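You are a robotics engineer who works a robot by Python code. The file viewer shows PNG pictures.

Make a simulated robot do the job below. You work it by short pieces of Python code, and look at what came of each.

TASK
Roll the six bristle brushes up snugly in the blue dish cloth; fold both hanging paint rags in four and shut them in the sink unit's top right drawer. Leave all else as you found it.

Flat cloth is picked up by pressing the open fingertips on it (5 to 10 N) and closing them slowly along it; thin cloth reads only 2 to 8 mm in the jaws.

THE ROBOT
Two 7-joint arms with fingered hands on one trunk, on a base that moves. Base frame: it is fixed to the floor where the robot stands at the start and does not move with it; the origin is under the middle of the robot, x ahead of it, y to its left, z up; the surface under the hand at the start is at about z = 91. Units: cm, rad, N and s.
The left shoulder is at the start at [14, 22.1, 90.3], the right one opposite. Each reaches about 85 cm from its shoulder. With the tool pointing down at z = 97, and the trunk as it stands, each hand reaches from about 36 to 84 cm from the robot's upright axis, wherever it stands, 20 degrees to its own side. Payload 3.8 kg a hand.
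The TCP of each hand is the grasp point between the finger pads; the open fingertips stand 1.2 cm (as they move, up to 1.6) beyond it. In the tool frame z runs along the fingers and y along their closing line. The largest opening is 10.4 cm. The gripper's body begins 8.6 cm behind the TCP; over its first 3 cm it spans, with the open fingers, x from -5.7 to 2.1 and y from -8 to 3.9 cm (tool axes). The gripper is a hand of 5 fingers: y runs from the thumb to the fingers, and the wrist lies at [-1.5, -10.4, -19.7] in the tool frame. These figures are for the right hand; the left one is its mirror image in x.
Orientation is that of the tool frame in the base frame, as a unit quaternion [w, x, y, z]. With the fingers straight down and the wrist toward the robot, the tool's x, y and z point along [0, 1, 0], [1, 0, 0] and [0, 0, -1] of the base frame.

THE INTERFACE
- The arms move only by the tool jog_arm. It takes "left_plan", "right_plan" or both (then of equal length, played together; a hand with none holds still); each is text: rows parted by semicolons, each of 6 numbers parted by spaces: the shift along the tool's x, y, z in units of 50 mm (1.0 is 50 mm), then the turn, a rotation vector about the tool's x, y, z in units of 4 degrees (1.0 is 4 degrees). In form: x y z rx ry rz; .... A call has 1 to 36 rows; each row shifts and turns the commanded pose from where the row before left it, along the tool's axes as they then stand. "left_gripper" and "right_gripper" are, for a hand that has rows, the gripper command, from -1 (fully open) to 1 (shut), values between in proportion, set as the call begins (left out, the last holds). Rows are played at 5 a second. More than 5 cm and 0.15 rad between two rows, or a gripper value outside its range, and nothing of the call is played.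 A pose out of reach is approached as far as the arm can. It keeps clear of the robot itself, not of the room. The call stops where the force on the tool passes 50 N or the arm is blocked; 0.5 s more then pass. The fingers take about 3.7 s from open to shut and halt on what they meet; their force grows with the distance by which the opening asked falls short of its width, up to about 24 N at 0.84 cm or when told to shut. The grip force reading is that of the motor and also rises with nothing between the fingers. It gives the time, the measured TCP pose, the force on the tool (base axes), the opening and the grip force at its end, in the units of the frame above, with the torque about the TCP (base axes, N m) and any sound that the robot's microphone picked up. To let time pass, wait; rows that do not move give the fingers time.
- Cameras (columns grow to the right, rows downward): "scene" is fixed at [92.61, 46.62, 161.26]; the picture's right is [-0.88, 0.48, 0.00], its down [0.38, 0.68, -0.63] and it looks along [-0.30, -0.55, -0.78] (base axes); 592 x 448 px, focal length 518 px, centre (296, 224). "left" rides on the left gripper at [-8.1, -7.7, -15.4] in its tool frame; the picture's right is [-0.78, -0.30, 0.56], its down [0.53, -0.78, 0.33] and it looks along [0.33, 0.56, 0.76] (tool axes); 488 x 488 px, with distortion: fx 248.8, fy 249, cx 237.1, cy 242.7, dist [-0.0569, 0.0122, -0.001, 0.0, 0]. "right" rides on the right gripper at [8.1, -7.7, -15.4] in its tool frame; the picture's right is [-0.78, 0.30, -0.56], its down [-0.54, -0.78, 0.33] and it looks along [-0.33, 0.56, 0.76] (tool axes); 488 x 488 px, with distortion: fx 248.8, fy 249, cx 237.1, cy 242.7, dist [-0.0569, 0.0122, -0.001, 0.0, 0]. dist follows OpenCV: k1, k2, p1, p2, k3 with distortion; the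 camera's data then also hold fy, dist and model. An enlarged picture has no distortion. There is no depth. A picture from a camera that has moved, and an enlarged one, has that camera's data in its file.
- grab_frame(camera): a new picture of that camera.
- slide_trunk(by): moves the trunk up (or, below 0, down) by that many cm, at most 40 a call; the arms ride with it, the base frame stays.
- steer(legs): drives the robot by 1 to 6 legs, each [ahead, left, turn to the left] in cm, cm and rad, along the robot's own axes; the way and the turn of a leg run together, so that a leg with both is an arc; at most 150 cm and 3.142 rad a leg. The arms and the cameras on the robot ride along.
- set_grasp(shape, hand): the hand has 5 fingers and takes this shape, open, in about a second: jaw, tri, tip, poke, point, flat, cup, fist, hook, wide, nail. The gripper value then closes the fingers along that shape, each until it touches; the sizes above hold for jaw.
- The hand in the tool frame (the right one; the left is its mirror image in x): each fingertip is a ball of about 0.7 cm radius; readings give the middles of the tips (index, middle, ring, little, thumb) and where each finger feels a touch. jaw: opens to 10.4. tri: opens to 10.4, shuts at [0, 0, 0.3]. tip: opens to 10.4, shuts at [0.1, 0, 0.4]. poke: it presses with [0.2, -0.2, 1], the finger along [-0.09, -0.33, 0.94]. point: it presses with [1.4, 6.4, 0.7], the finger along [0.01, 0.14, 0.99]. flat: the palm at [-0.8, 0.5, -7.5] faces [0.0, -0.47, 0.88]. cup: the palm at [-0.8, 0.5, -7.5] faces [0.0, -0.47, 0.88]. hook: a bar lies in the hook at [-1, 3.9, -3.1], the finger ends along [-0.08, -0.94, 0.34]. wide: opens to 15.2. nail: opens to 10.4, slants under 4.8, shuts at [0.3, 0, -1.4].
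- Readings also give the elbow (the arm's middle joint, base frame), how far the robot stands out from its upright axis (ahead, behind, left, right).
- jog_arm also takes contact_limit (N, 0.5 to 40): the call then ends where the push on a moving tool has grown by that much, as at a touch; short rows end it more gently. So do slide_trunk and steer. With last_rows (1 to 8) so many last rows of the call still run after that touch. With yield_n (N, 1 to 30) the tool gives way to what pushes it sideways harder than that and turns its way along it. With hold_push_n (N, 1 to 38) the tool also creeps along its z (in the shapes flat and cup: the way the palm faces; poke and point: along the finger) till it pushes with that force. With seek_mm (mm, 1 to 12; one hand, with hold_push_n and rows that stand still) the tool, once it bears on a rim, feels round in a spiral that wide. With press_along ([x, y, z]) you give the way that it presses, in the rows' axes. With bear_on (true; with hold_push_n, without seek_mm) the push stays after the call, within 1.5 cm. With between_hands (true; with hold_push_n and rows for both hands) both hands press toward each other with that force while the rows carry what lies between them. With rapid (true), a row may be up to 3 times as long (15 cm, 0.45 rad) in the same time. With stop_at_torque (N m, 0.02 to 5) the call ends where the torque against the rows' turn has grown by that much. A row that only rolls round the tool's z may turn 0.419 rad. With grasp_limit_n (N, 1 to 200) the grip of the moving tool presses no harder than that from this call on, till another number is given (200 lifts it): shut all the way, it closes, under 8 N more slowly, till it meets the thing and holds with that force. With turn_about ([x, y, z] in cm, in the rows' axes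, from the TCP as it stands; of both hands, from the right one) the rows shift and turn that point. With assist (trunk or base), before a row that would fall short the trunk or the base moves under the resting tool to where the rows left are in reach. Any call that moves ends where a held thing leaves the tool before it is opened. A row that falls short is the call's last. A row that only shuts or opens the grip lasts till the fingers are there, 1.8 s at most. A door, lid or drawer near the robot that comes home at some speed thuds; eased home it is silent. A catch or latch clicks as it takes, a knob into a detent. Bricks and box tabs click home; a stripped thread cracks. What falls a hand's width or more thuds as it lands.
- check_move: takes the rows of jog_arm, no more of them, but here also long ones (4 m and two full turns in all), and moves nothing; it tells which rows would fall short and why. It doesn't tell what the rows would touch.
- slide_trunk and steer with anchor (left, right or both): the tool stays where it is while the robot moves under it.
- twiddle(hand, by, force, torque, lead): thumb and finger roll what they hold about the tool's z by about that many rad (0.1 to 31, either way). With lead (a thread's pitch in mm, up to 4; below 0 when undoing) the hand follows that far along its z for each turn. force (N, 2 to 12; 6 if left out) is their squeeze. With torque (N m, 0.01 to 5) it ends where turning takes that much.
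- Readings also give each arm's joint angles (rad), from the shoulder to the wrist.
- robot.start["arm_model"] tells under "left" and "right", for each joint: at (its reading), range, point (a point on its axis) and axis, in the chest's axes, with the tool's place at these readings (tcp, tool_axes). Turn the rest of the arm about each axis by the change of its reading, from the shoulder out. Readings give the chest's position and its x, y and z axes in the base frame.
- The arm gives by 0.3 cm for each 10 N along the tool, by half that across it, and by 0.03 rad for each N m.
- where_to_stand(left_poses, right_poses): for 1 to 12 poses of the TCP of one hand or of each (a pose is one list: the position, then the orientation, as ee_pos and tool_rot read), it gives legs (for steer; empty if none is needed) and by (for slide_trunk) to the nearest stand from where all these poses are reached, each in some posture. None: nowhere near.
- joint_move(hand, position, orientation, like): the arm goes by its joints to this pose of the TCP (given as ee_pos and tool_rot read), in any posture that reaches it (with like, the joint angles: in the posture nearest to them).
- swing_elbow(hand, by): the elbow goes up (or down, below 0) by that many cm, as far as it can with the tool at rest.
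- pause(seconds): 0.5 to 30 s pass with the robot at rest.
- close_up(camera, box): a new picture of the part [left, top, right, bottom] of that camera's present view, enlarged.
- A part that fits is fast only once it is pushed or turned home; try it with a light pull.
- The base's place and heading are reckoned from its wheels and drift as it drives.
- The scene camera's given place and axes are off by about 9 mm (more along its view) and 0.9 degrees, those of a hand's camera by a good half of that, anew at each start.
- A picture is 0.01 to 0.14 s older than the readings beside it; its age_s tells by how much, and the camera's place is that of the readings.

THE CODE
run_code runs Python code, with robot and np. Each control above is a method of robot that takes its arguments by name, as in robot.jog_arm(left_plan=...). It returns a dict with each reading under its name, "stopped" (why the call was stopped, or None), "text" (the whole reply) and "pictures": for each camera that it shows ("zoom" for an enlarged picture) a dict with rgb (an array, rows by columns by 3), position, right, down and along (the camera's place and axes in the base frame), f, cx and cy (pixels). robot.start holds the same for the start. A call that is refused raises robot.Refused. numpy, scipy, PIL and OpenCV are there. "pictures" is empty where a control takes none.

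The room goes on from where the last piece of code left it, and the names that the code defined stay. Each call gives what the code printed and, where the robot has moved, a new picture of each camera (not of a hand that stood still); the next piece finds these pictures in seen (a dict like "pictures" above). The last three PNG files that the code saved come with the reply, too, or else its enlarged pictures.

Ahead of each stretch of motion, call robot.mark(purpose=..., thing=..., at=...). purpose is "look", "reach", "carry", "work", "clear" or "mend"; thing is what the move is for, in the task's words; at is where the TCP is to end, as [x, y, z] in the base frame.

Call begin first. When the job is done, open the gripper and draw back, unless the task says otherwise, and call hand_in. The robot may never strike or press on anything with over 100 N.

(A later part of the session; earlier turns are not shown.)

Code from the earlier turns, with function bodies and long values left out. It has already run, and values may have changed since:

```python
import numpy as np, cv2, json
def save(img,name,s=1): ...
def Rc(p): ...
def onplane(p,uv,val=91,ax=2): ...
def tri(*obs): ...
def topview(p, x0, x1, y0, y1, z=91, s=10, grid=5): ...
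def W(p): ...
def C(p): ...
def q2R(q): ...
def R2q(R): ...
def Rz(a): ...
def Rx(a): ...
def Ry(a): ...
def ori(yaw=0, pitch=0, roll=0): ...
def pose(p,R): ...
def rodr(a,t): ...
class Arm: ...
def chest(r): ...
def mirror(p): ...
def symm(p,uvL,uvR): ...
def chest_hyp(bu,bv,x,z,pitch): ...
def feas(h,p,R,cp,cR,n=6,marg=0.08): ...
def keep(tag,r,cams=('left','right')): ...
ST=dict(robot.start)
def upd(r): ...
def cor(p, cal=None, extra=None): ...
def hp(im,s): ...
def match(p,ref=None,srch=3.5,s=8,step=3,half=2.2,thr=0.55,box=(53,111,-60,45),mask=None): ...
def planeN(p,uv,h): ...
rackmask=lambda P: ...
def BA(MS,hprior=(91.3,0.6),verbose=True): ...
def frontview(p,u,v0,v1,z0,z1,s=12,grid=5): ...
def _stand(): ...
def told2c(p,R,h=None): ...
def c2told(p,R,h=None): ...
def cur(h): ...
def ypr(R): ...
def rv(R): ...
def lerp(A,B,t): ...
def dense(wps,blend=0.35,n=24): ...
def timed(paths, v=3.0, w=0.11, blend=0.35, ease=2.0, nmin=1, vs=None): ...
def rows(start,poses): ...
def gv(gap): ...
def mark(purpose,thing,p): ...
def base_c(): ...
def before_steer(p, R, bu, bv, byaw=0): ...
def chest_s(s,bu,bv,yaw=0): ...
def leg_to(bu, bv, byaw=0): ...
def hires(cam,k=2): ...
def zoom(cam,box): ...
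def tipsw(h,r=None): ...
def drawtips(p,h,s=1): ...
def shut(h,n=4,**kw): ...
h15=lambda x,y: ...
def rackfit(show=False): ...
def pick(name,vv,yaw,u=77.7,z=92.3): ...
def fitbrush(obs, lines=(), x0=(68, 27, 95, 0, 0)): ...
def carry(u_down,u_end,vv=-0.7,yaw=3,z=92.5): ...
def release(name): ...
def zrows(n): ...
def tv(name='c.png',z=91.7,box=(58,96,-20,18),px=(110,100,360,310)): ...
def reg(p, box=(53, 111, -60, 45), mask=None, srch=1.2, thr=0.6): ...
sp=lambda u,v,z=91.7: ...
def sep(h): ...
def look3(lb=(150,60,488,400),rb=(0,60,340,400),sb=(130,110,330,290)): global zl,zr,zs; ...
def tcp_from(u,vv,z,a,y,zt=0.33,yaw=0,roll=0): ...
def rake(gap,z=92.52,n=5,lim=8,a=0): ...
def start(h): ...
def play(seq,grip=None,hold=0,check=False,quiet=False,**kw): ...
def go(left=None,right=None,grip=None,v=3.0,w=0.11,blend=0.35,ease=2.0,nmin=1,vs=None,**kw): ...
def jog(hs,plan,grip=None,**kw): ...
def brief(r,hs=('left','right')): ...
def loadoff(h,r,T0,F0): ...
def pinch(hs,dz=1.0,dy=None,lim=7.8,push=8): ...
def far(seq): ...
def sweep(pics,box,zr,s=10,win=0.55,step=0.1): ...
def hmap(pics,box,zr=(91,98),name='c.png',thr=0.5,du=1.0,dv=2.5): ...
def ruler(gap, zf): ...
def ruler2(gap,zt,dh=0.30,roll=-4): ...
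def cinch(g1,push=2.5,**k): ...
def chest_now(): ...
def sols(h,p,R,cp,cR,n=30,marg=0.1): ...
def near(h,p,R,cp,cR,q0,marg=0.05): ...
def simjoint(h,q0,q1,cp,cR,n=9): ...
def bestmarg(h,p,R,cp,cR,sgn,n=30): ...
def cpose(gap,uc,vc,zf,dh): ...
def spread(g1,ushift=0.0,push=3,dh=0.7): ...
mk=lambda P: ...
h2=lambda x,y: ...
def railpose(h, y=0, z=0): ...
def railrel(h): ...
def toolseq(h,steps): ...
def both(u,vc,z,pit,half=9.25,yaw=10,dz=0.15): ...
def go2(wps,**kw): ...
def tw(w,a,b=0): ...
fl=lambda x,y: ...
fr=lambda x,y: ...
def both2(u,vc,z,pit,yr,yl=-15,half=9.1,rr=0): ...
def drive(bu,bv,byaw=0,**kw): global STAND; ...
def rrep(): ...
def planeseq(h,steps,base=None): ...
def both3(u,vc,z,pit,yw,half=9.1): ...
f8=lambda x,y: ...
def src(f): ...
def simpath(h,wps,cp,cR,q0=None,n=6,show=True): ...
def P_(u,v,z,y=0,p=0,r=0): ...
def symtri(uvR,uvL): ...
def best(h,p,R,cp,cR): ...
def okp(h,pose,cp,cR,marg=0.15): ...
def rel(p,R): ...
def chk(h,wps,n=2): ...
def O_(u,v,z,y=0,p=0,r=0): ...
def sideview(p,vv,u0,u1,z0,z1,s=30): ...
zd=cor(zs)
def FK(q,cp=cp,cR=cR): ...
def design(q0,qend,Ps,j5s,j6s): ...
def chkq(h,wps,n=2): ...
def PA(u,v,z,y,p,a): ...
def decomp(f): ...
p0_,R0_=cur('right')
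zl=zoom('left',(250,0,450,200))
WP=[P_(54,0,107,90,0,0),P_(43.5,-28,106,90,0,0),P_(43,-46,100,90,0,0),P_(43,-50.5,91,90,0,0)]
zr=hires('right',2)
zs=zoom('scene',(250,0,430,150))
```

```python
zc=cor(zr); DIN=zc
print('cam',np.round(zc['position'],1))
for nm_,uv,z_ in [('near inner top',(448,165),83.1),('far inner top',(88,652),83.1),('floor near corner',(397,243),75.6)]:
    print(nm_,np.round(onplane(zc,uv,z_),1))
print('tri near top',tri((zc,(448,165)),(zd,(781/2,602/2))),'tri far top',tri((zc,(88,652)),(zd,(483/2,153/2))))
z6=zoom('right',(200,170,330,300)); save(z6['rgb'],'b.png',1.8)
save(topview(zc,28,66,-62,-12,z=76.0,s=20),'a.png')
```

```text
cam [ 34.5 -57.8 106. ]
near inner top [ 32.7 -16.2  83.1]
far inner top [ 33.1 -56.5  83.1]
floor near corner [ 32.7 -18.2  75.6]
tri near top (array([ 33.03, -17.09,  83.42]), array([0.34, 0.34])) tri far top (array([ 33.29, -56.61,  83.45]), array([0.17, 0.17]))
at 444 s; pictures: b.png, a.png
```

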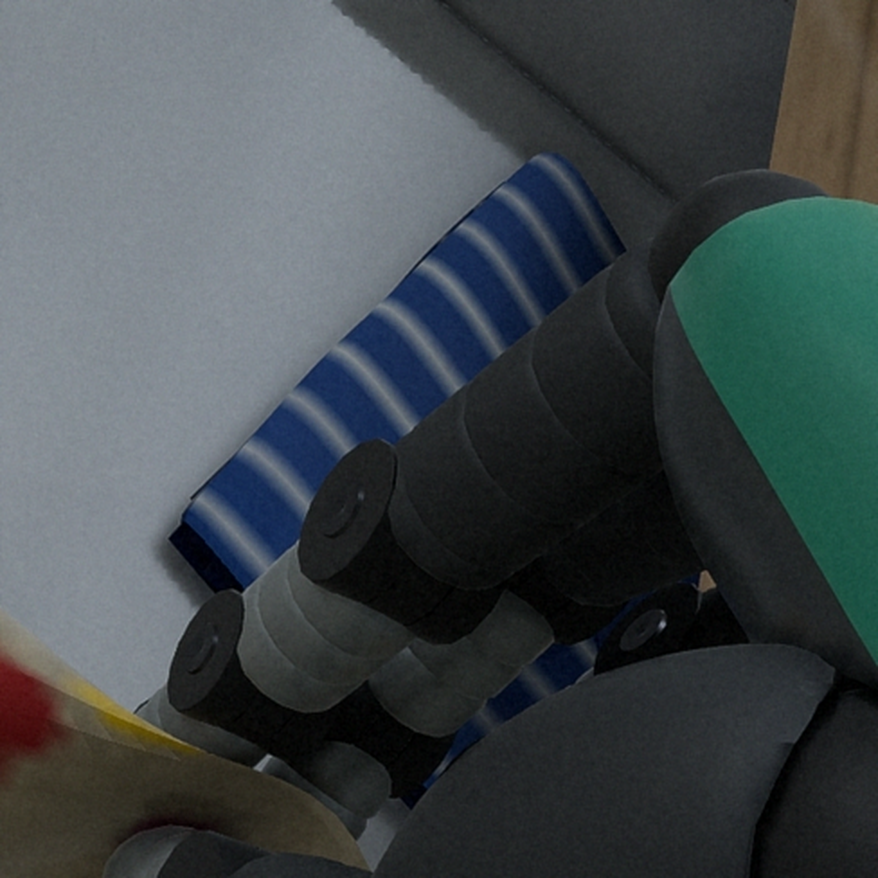

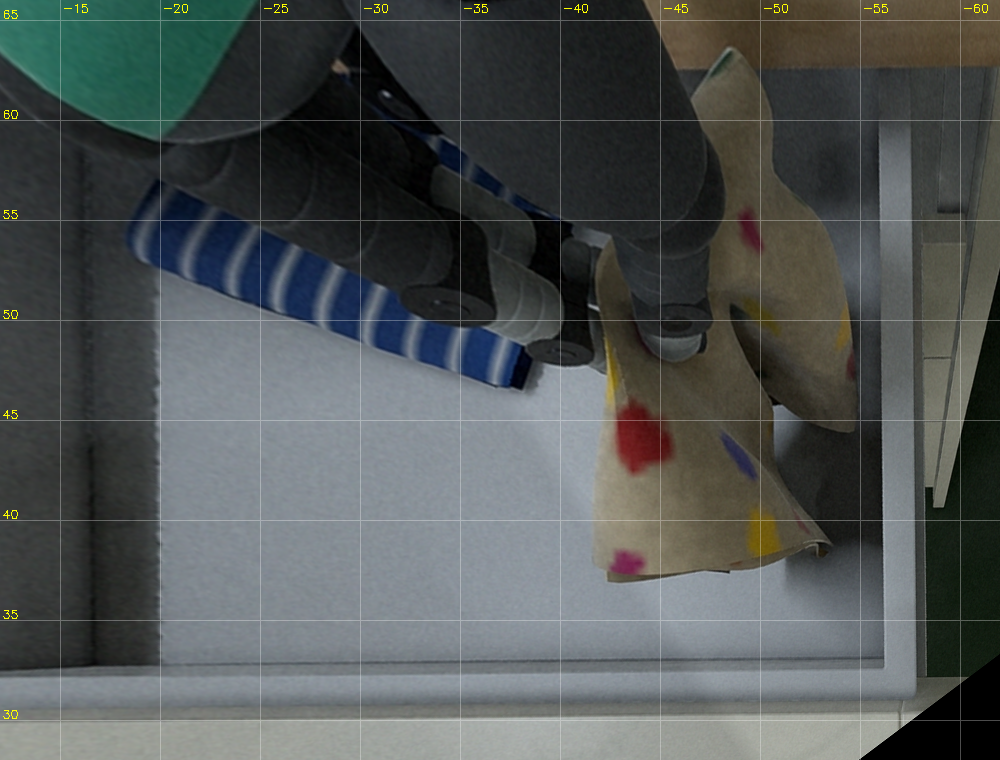

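```python
zsc=cor(zs)
for uv in [(437,322),(350,334),(300,334),(268,330)]:
    print(uv,[np.round(onplane(zsc,(uv[0]/1.6,uv[1]/1.6),vv,1),1) for vv in (-47,-48.5,-50)])
print('near corner thumb side',np.round(onplane(zc,(243,648),78.5),1),'flare',np.round(onplane(zc,(328,715),80),1))
print('floor corner tri', tri((zc,(105,655)),(zd,(473/2,272/2))))
# floor edge along the front wall
print([np.round(onplane(zc,uv,33.25,0),1) for uv in [(395,250),(250,445),(110,645)]])
```

```text
(437, 322) [array([ 38.5, -47. ,  80.7]), array([ 37.9, -48.5,  79.6]), array([ 37.3, -50. ,  78.5])]
(350, 334) [array([ 43.6, -47. ,  81. ]), array([ 43.1, -48.5,  79.9]), array([ 42.6, -50. ,  78.8])]
(300, 334) [array([ 46.5, -47. ,  81.6]), array([ 46. , -48.5,  80.6]), array([ 45.6, -50. ,  79.5])]
(268, 330) [array([ 48.4, -47. ,  82.3]), array([ 47.9, -48.5,  81.2]), array([ 47.4, -50. ,  80.1])]
near corner thumb side [ 38.3 -53.7  78.5] flare [ 43.2 -55.   80. ]
floor corner tri (array([ 33.6 , -56.12,  76.29]), array([0.26, 0.26]))
[array([ 33.2, -27.4,  82.1]), array([ 33.2, -45.8,  81.9]), array([ 33.2, -55.5,  75.8])]
at 444 s; pictures: none, as the robot has not moved
```

```python
mark('carry','beige paint rag',np.array([42,-40.2,78.8]))
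r=go(right=[P_(42.4,-50.9,88.2,90,0,0),P_(42.2,-47.8,86.1,90,0,0),P_(42,-43.2,81.5,90,0,1),P_(42,-40.2,78.9,90,0,2)],v=0.7,ease=2.0,contact_limit=6)
print(sep('right'))
zr=hires('right',2); save(zr['rgb'],'a.png')
zs=zoom('scene',(270,20,400,130)); save(zs['rgb'],'b.png',1.6)
```

```text
(aim and place differ by 0.27 right )
stopped: None t 451.9
  right uvz [ 41.84 -40.19  78.68] ypr [89.6 -0.1  1.9] F [ 0.2 -0.1 -0.1] gap 0.0 grip 10.2 q [-0.9   1.71  0.17  1.27 -0.53  1.2   0.86]
[1.62 1.8 ]
at 452 s; pictures: scene, right, a.png, b.png
```

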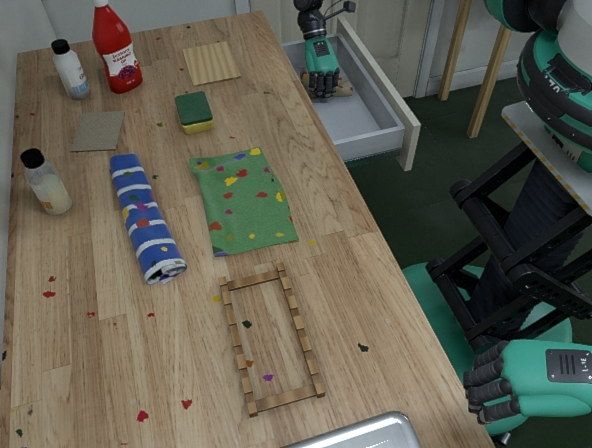

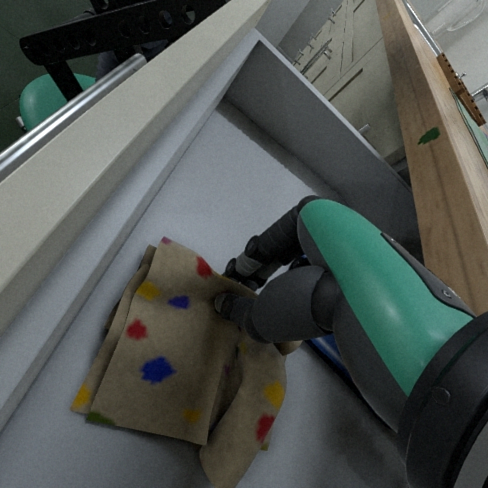

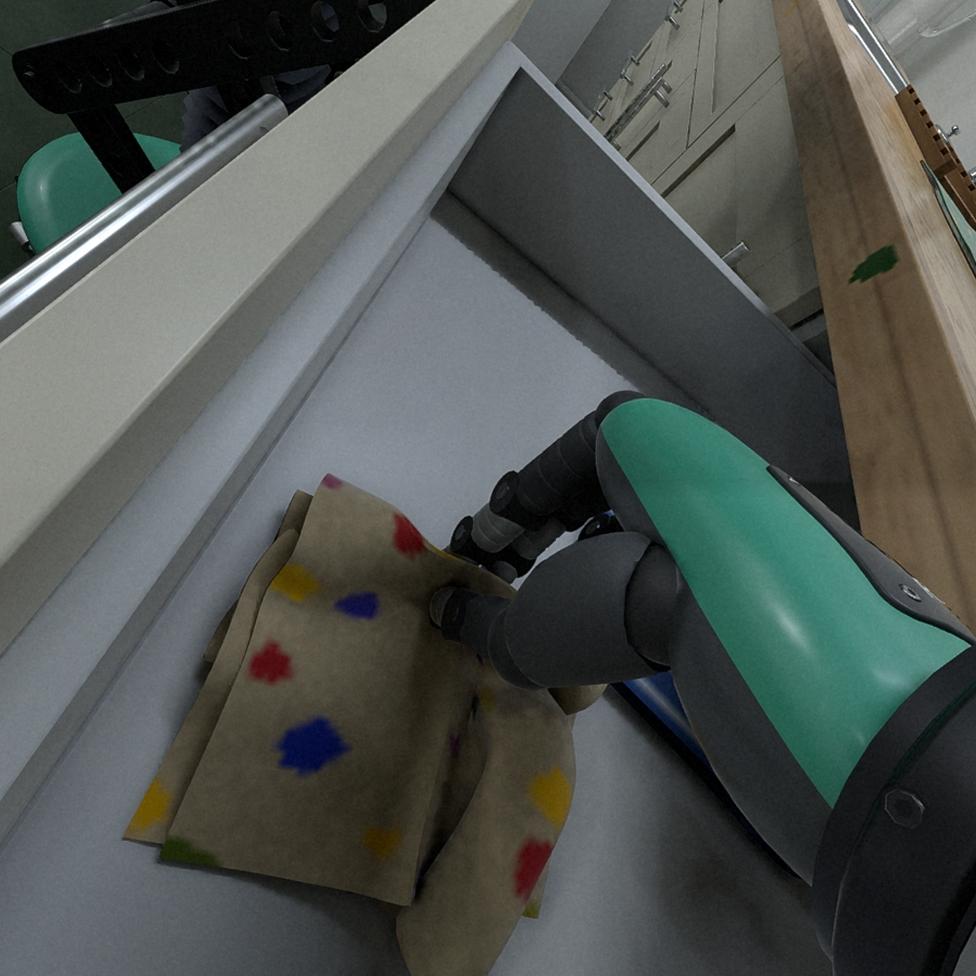

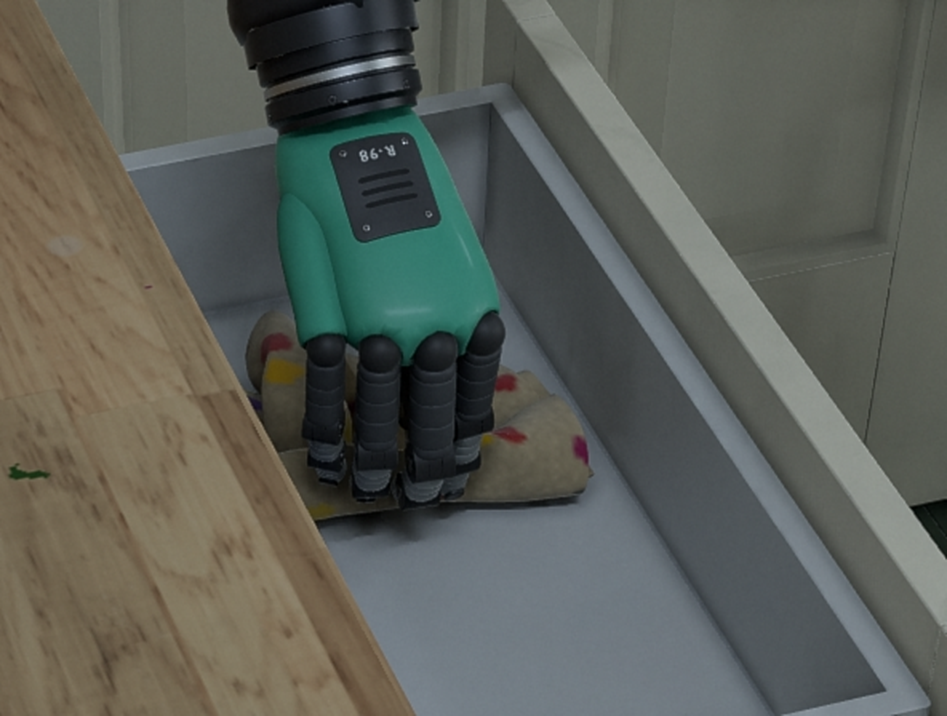

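```python
zc=cor(zr)
save(topview(zc,32,54,-58,-34,z=77.0,s=36),'a.png')
z6=zoom('right',(130,280,338,488)); save(z6['rgb'],'b.png',1.8)
z7=zoom('scene',(295,55,365,108)); save(z7['rgb'],'c.png',1.6)
```

```text
at 452 s; pictures: a.png, b.png, c.png
```

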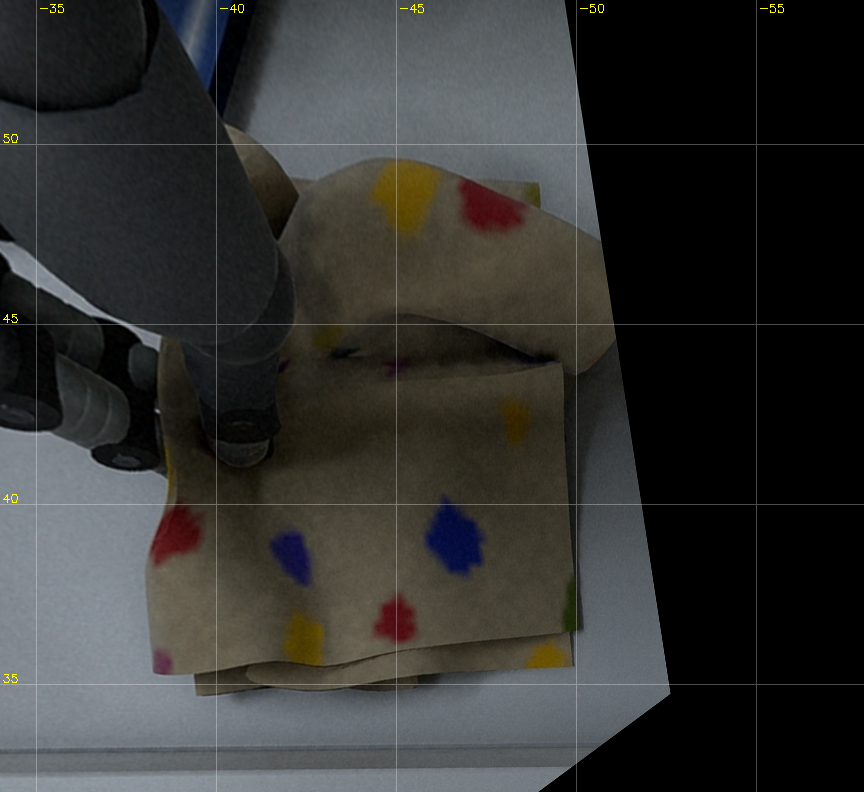

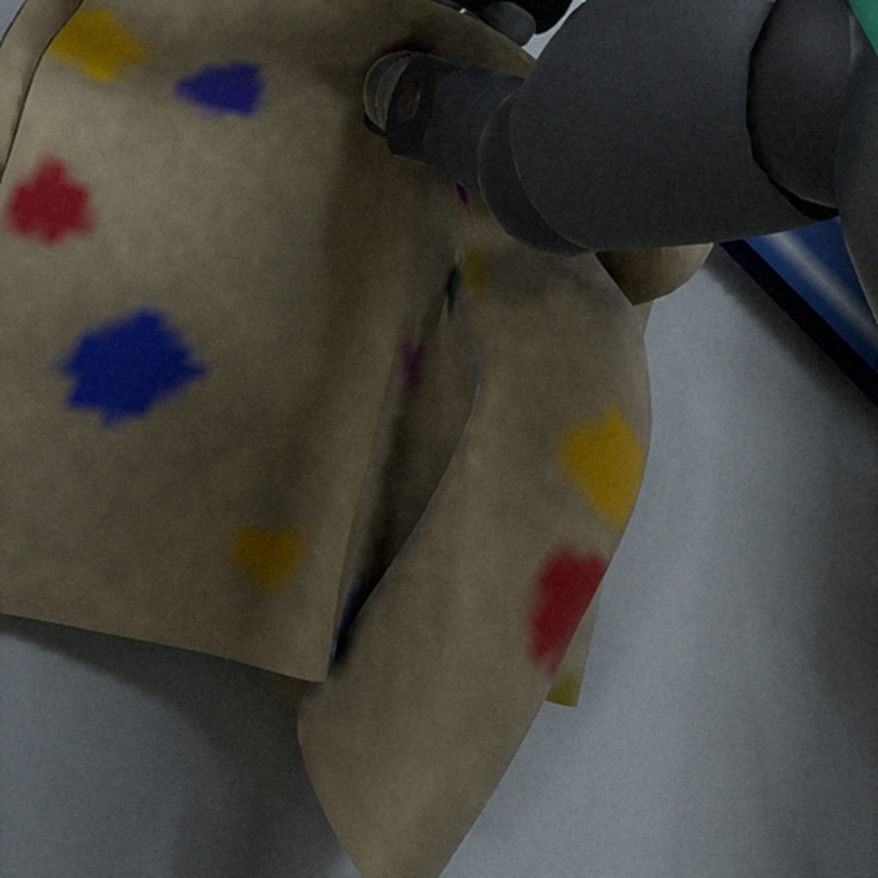

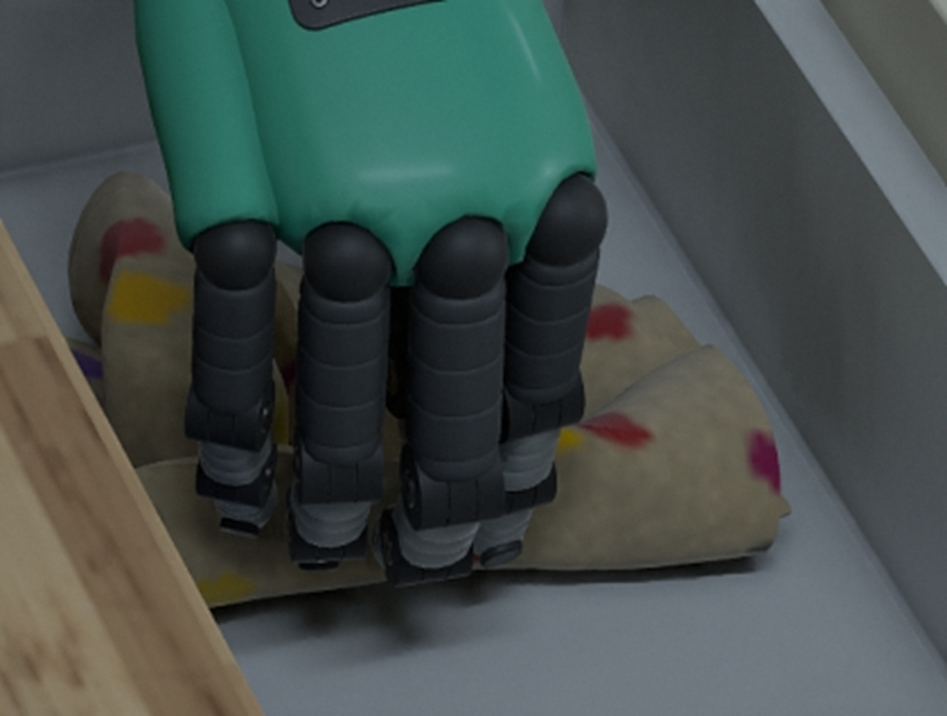

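```python
c6=cor(z6); c7=cor(z7)
for nm_,a,b in [('yellow',(605,468),(150,297)),('red',(565,605),(132,245)),('magenta near',None,None),('red near',None,None)]:
    if a: print(nm_,tri((c6,np.array(a)/1.8),(c7,np.array(b)/1.6)))
print('magenta',tri((zc,(333,482)),(c7,np.array((762,458))/1.6)))
print('red crease',tri((zc,(408,535)),(c7,np.array((618,428))/1.6)))
print('red mid',tri((zc,(270,662)),(c7,np.array((608,322))/1.6)))
print(np.round(tipsw('right'),1))
```

```text
yellow (array([ 46.13, -45.78,  80.09]), array([0.14, 0.14]))
red (array([ 45.91, -47.66,  79.99]), array([0.12, 0.12]))
magenta (array([ 35.68, -39.33,  78.52]), array([0.19, 0.19]))
red crease (array([ 38.54, -40.02,  79.37]), array([0.09, 0.09]))
red mid (array([ 36.71, -45.15,  77.89]), array([0.15, 0.15]))
[[ 41.2 -39.7  78.2]
 [ 42.8 -39.8  78.2]
 [ 44.7 -40.2  78.6]
 [ 46.1 -40.   79.8]
 [ 41.8 -41.2  78.2]]
at 452 s; pictures: none, as the robot has not moved
```

```python
p0_,R0_=cur('right'); p0_=p0_+np.array([0.1,0,0.15])
mark('clear','beige paint rag',p0_+np.array([0,0,5]))
r=play({'right':[(p0_+np.array(d),R0_) for d in [(0,0.05,0),(0,0.15,0.05),(0,0.3,0.15),(0,0.45,0.35),(0,0.6,0.7),(0,0.7,1.3),(0,0.7,2.1),(0,0.7,3.1),(0,0.7,4.1),(0,0.7,4.8)]]},grip={'right':2.8})
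zr=hires('right',2); zc=cor(zr)
save(topview(zc,32,54,-58,-34,z=77.0,s=36),'a.png')
z6=zoom('right',(110,250,348,488)); save(z6['rgb'],'b.png',1.8)
z7=zoom('scene',(295,55,365,108)); save(z7['rgb'],'c.png',1.6)
```

```text
stopped: None t 454.4
  right uvz [ 41.92 -39.5   83.68] ypr [89.6 -0.1  1.9] F [-0.1 -0.   0.1] gap 2.54 grip 0.0 q [-0.71  1.37  0.48  1.41 -1.05  1.47  1.18]
at 454 s; pictures: scene, right, a.png, b.png, c.png
```

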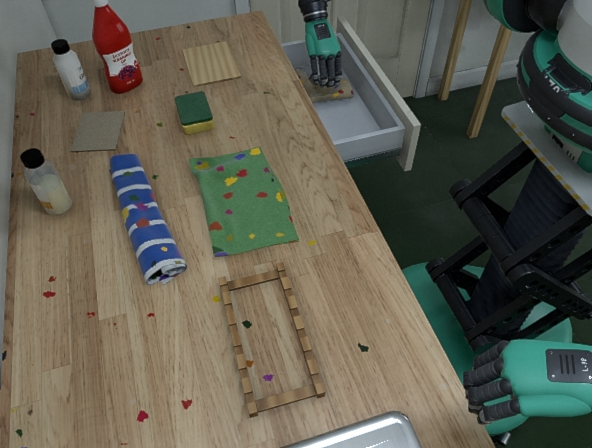

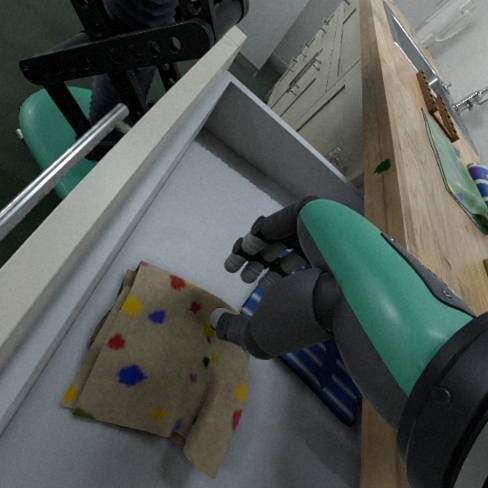

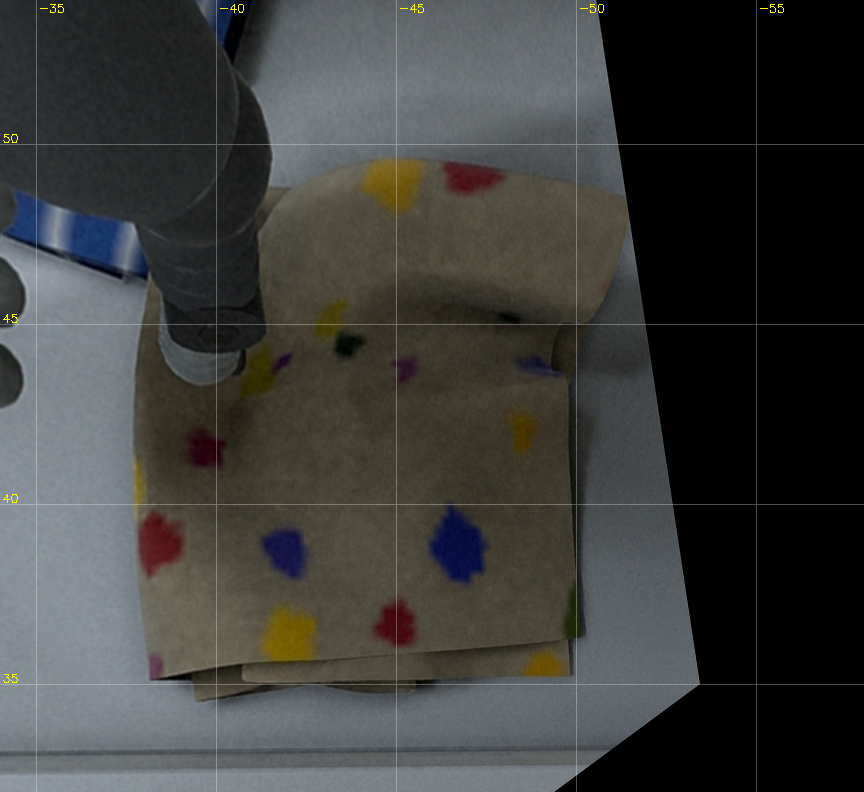

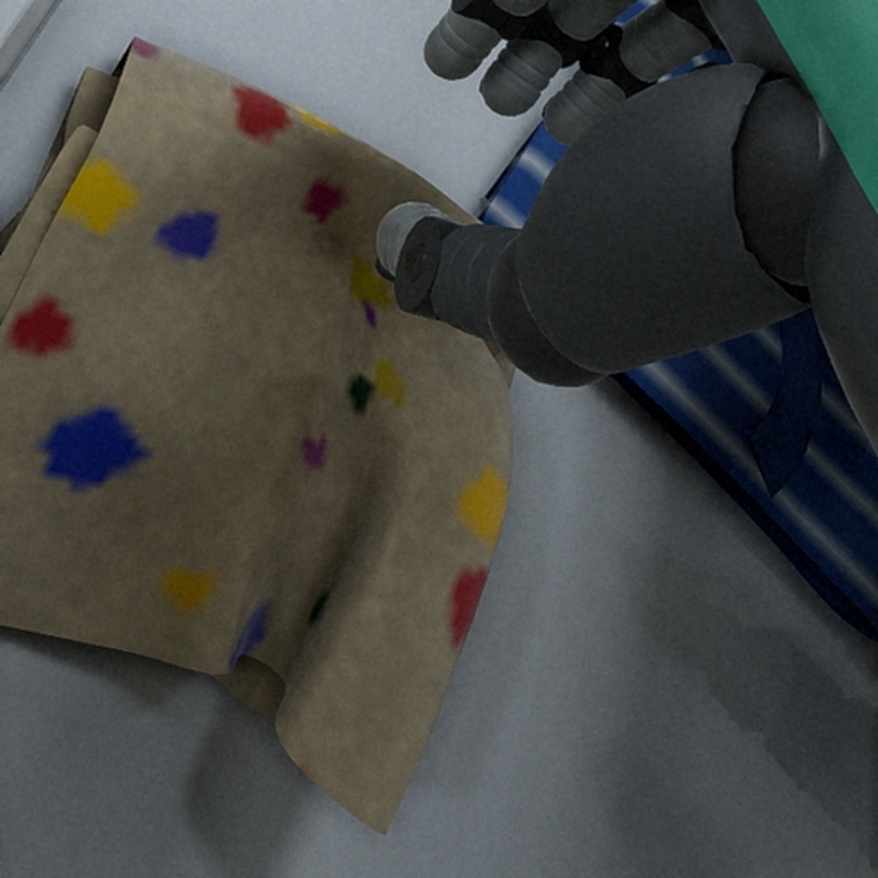

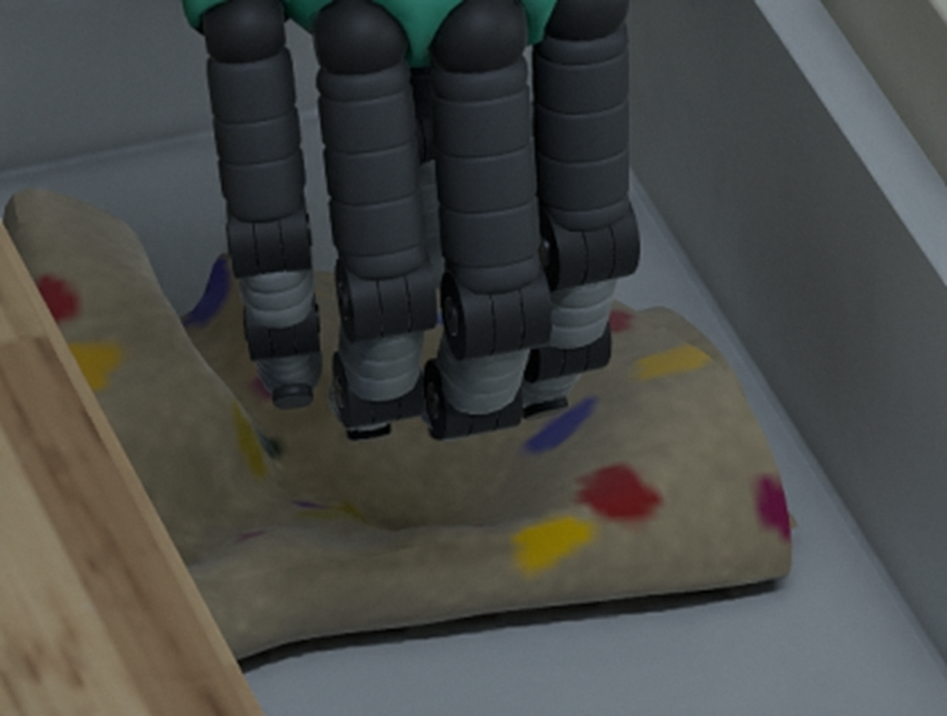

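```python
c6=cor(z6); c7=cor(z7)
for nm_,a,b in [('yellow',(483,503),(88,362)),('red',(468,603),(55,298)),('corner',(385,830),(8,205)),('blue',(252,632),(207,290)),('magenta near',(146,48),(772,505)),('red crease',(262,112),(620,492)),('blue2',(190,235),(560,425)),('yellow2',(100,197),(672,362)),('purple',(372,315),(308,505)),('dark',(360,393),(270,447)),('purple2',(315,452),(262,385))]:
    print(nm_,tri((c6,np.array(a)/1.8),(c7,np.array(b)/1.6)))
z8=zoom('right',(40,240,220,420)); save(z8['rgb'],'a.png',2)
z9=zoom('right',(130,380,238,488)); save(z9['rgb'],'b.png',2)
```

```text
yellow (array([ 47.54, -45.19,  79.29]), array([0.19, 0.19]))
red (array([ 47.63, -47.13,  79.49]), array([0.16, 0.16]))
corner (array([ 47.37, -51.18,  78.9 ]), array([0.15, 0.15]))
blue (array([ 43.79, -48.98,  77.55]), array([0.23, 0.23]))
magenta near (array([ 35.65, -38.69,  77.86]), array([0.2, 0.2]))
red crease (array([ 38.76, -39.01,  78.64]), array([0.16, 0.16]))
blue2 (array([ 38.71, -42.24,  77.9 ]), array([0.22, 0.22]))
yellow2 (array([ 36.36, -42.47,  78.71]), array([0.19, 0.19]))
purple (array([ 44.04, -42.01,  77.39]), array([0.19, 0.19]))
dark (array([ 44.29, -43.81,  77.57]), array([0.12, 0.12]))
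purple2 (array([ 43.76, -45.44,  77.7 ]), array([0.28, 0.28]))
at 454 s; pictures: a.png, b.png
```

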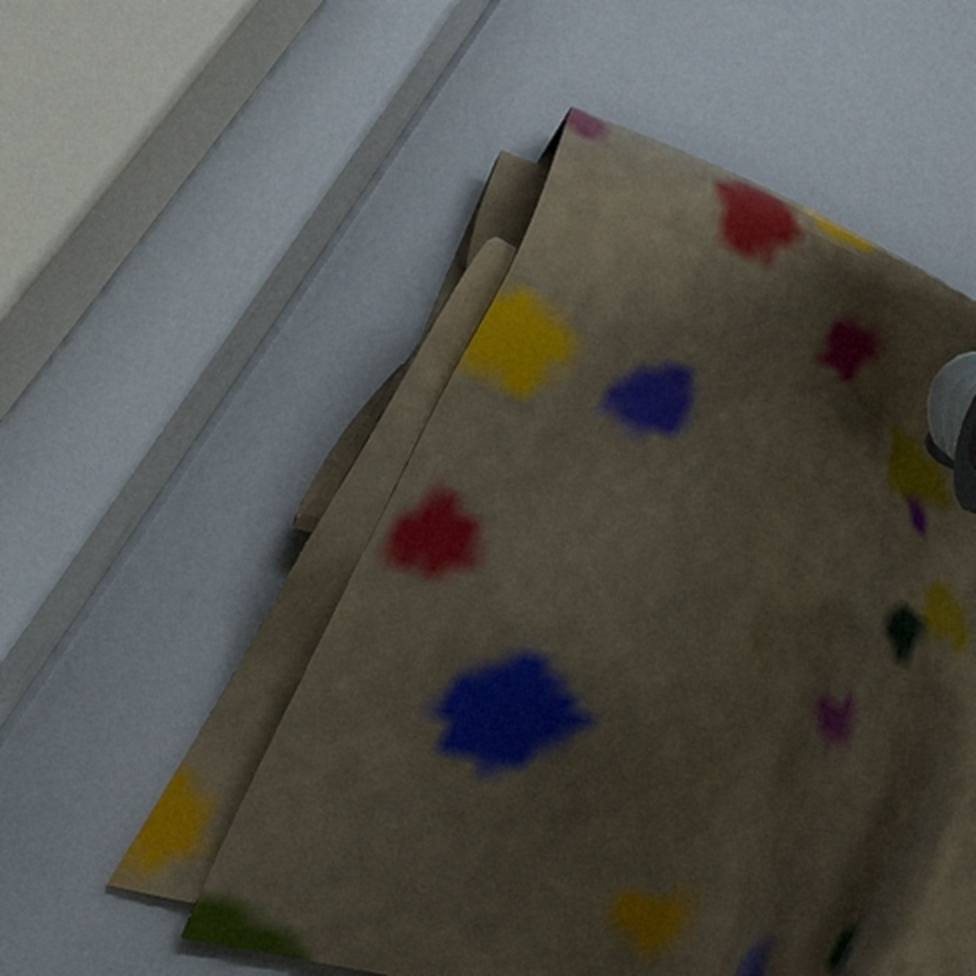

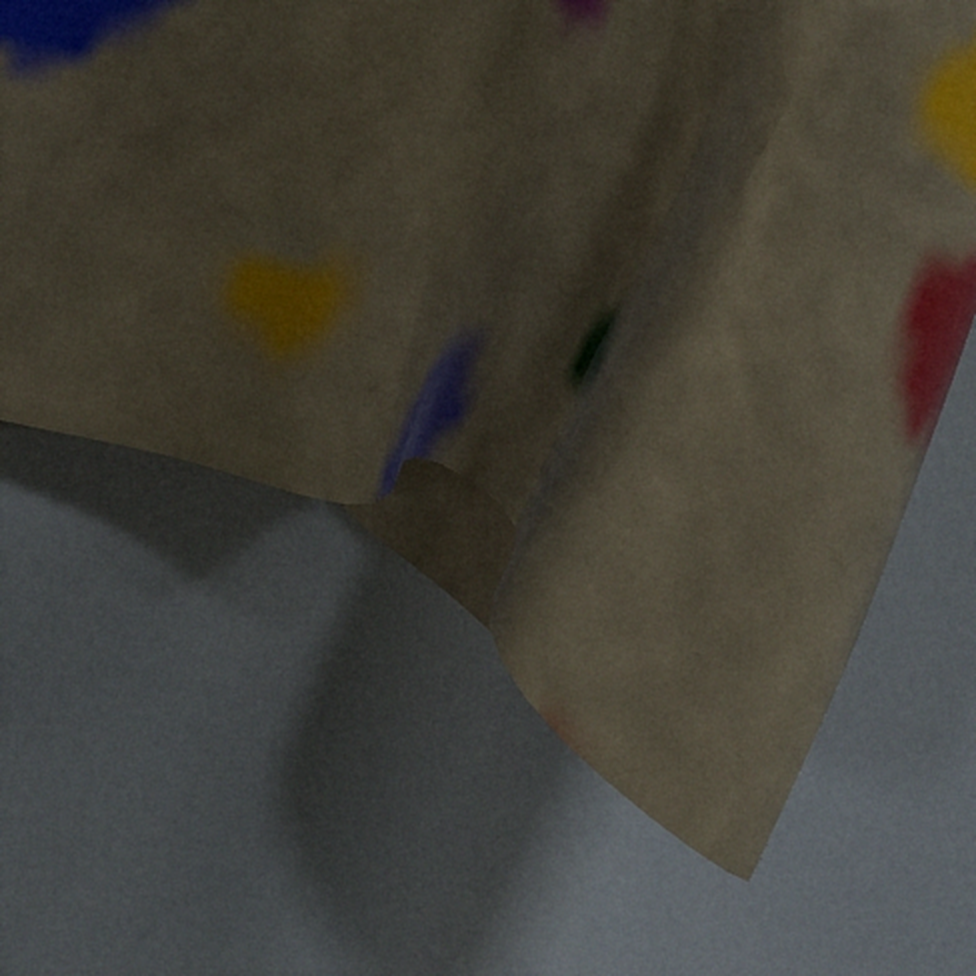

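```python
mark('work','beige paint rag',np.array([47.0,-46.7,78.3]))
WP=[P_(43.3,-46.0,81.8,90,0,-10),P_(44.2,-46.7,79.2,90,0,-12)]
WS=[P_(46.0,-46.7,78.6,90,0,-12),P_(47.0,-46.7,78.3,90,0,-12)]
WU=[P_(47.1,-46.7,80,90,0,-12),P_(44.5,-44,85,90,0,-6)]
go(right=WP+WS+WU,check=True)
r=go(right=WP,grip={'right':4.0},v=1.0,w=0.05,ease=2)
if not r['stopped']:
    r=go(right=WS,v=0.4,ease=1.0,contact_limit=5)
zr=hires('right',2); save(zr['rgb'],'a.png')
```

```text
check 9 rows: every row is in reach
stopped: None t 457.2
  right uvz [ 44.29 -46.64  79.19] ypr [ 90.2   0.1 -11.8] F [-0.1  0.1  0.4] gap 3.65 grip 0.1 q [-0.09  1.31 -0.13  0.99 -0.98  1.45  0.75]
stopped: None t 459.5
  right uvz [ 47.01 -46.63  78.22] ypr [ 90.2   0.1 -11.6] F [0. 0. 0.] gap 3.65 grip 0.1 q [ 0.23  1.2  -0.27  0.84 -1.15  1.52  0.76]
at 460 s; pictures: scene, right, a.png
```

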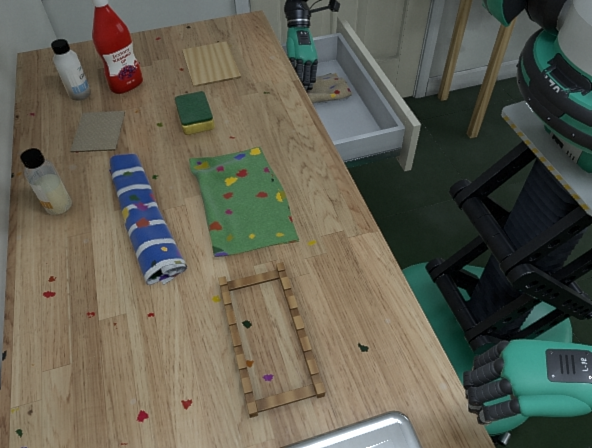

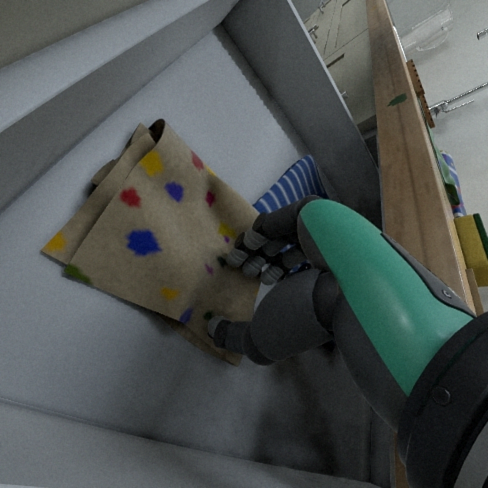

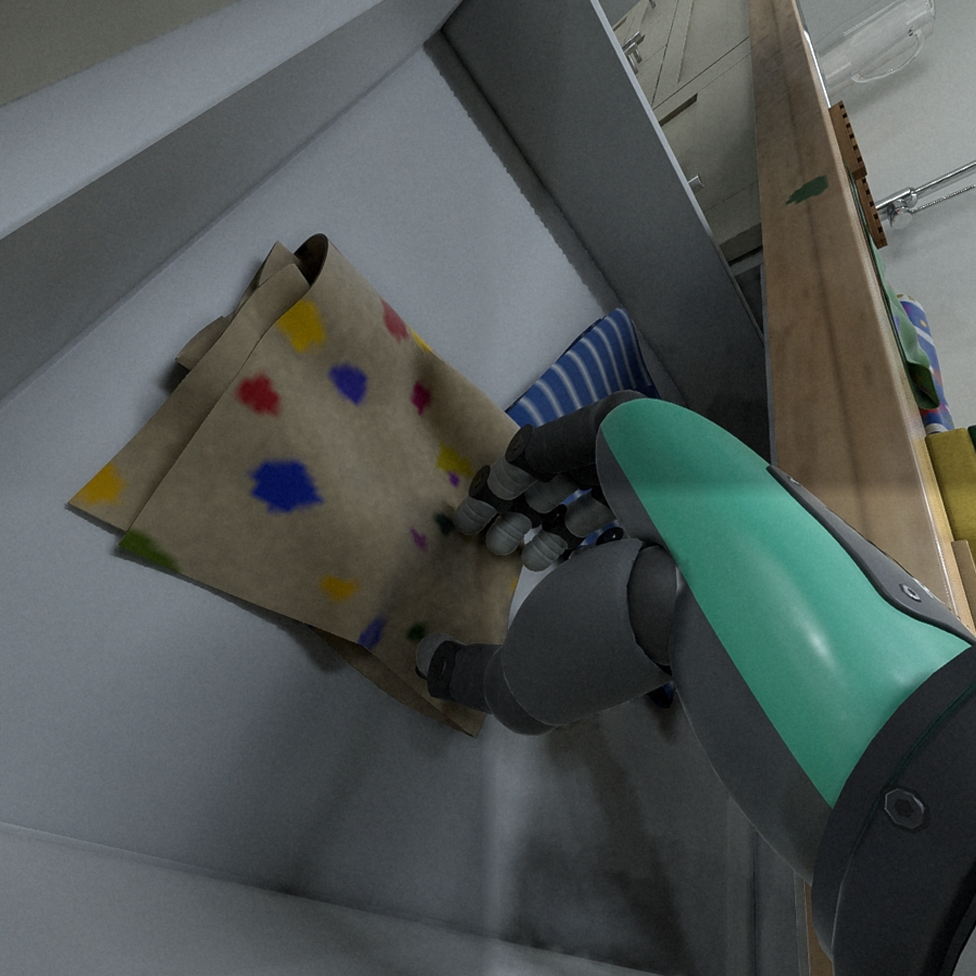

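```python
mark('clear','beige paint rag',np.array([42,-41,88]))
WU=[P_(47.1,-46.7,80.3,90,0,-12),P_(44.5,-44.5,85,90,0,-7),P_(42.5,-42,88.5,90,0,-3)]
WG=[P_(46,-30,96,90,0,0),P_(62,-12,98,90,0,2),P_(72.5,-1.5,97,90,0.3,4),P_(73.3,0.6,94.2,90,0.3,4)]
go(right=WU+WG,check=True)
r=go(right=WU,v=1.3,w=0.06,ease=2)
zr=hires('right',2); zc=cor(zr)
save(topview(zc,32,56,-58,-32,z=77.0,s=34),'a.png')
z6=zoom('right',(80,230,338,488)); save(z6['rgb'],'b.png',1.8)
z7=zoom('scene',(295,55,365,108)); save(z7['rgb'],'c.png',1.6)
```

```text
check 25 rows: every row is in reach
stopped: None t 462.4
  right uvz [ 42.49 -42.05  88.47] ypr [90.1  0.3 -2.9] F [ 0.3 -0.  -0.4] gap 3.65 grip 0.0 q [-0.12  1.92 -0.61  1.39 -0.33  1.26  0.76]
at 462 s; pictures: scene, right, a.png, b.png, c.png
```

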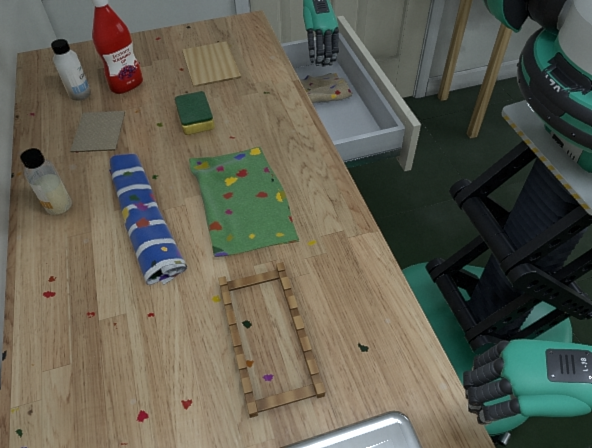

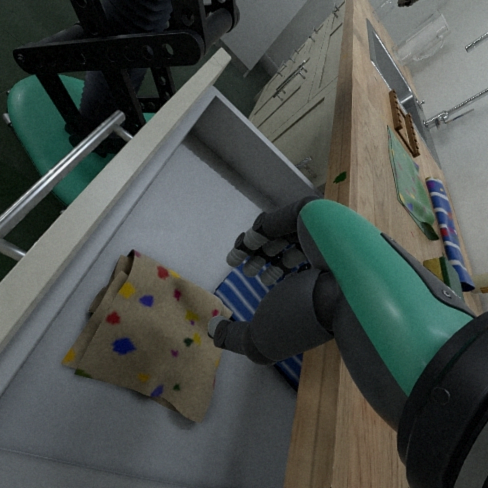

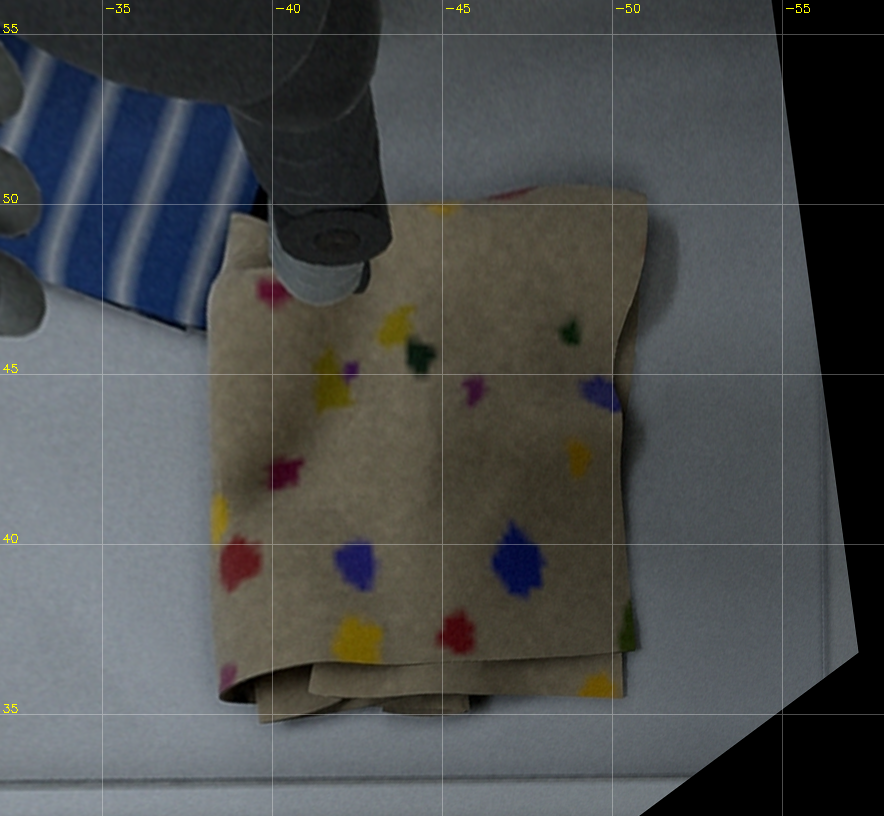

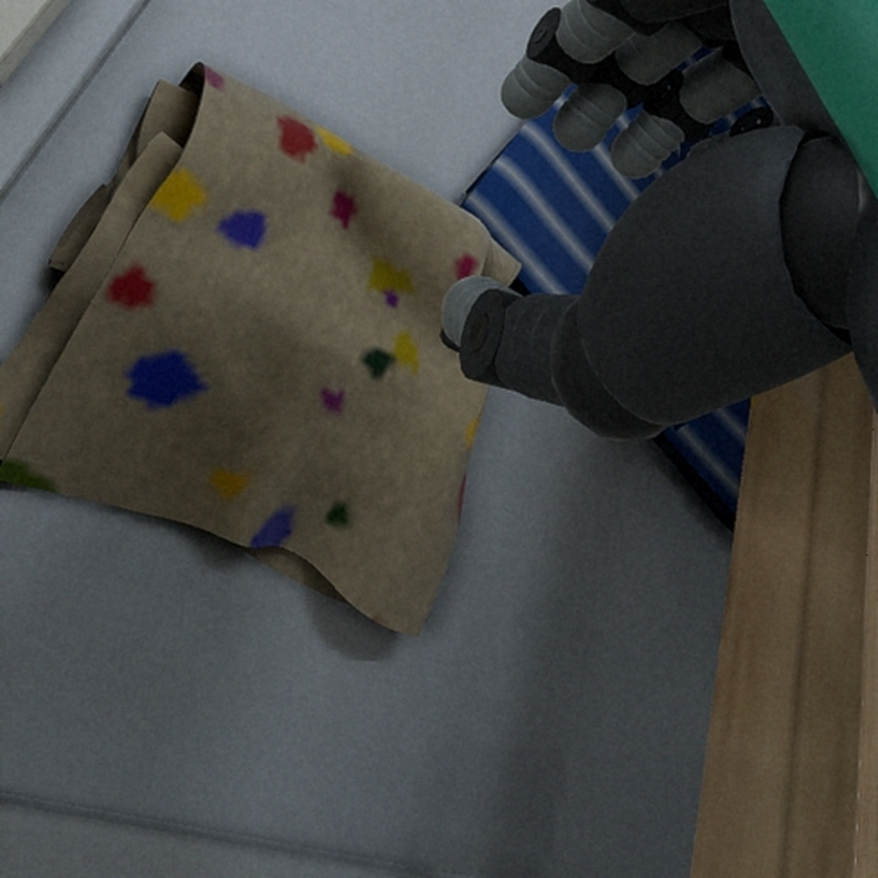

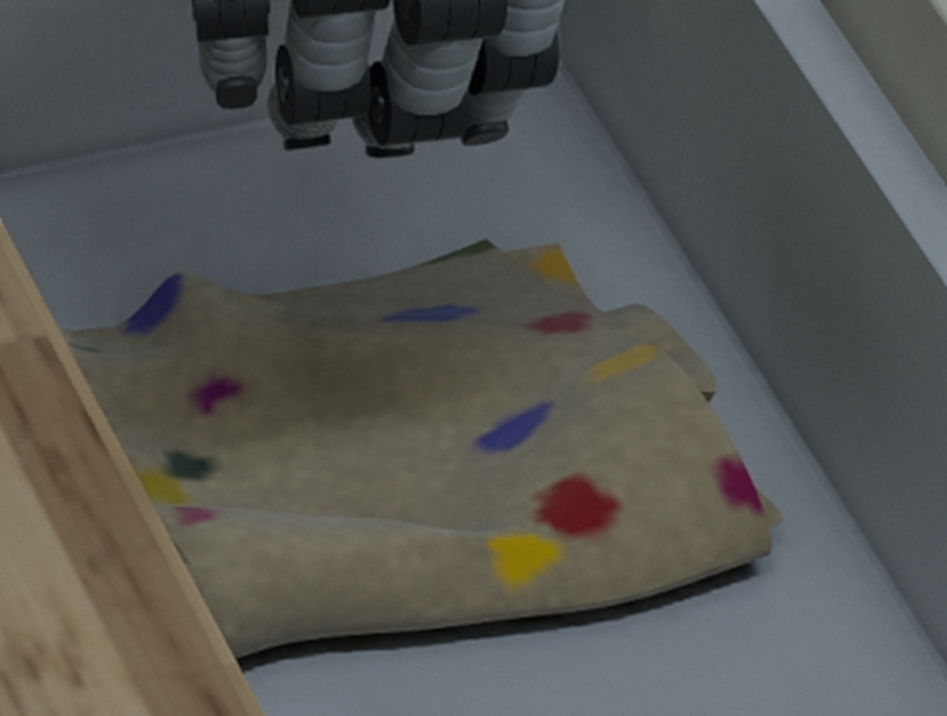

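```python
z8=zoom('right',(55,245,165,385)); 
def enh(im,g=0.6):
    x=im.astype(np.float32)/255; x=(x/np.percentile(x,99))**g; return (np.clip(x,0,1)*255).astype(np.uint8)
save(enh(z8['rgb'],0.9),'a.png',2)
z9=zoom('right',(75,270,130,325)); save(enh(z9['rgb'],0.9),'b.png',2)
z7=zoom('scene',(325,68,360,100)); save(enh(z7['rgb'],1.0),'c.png',1.6)
```

```text
at 462 s; pictures: a.png, b.png, c.png
```

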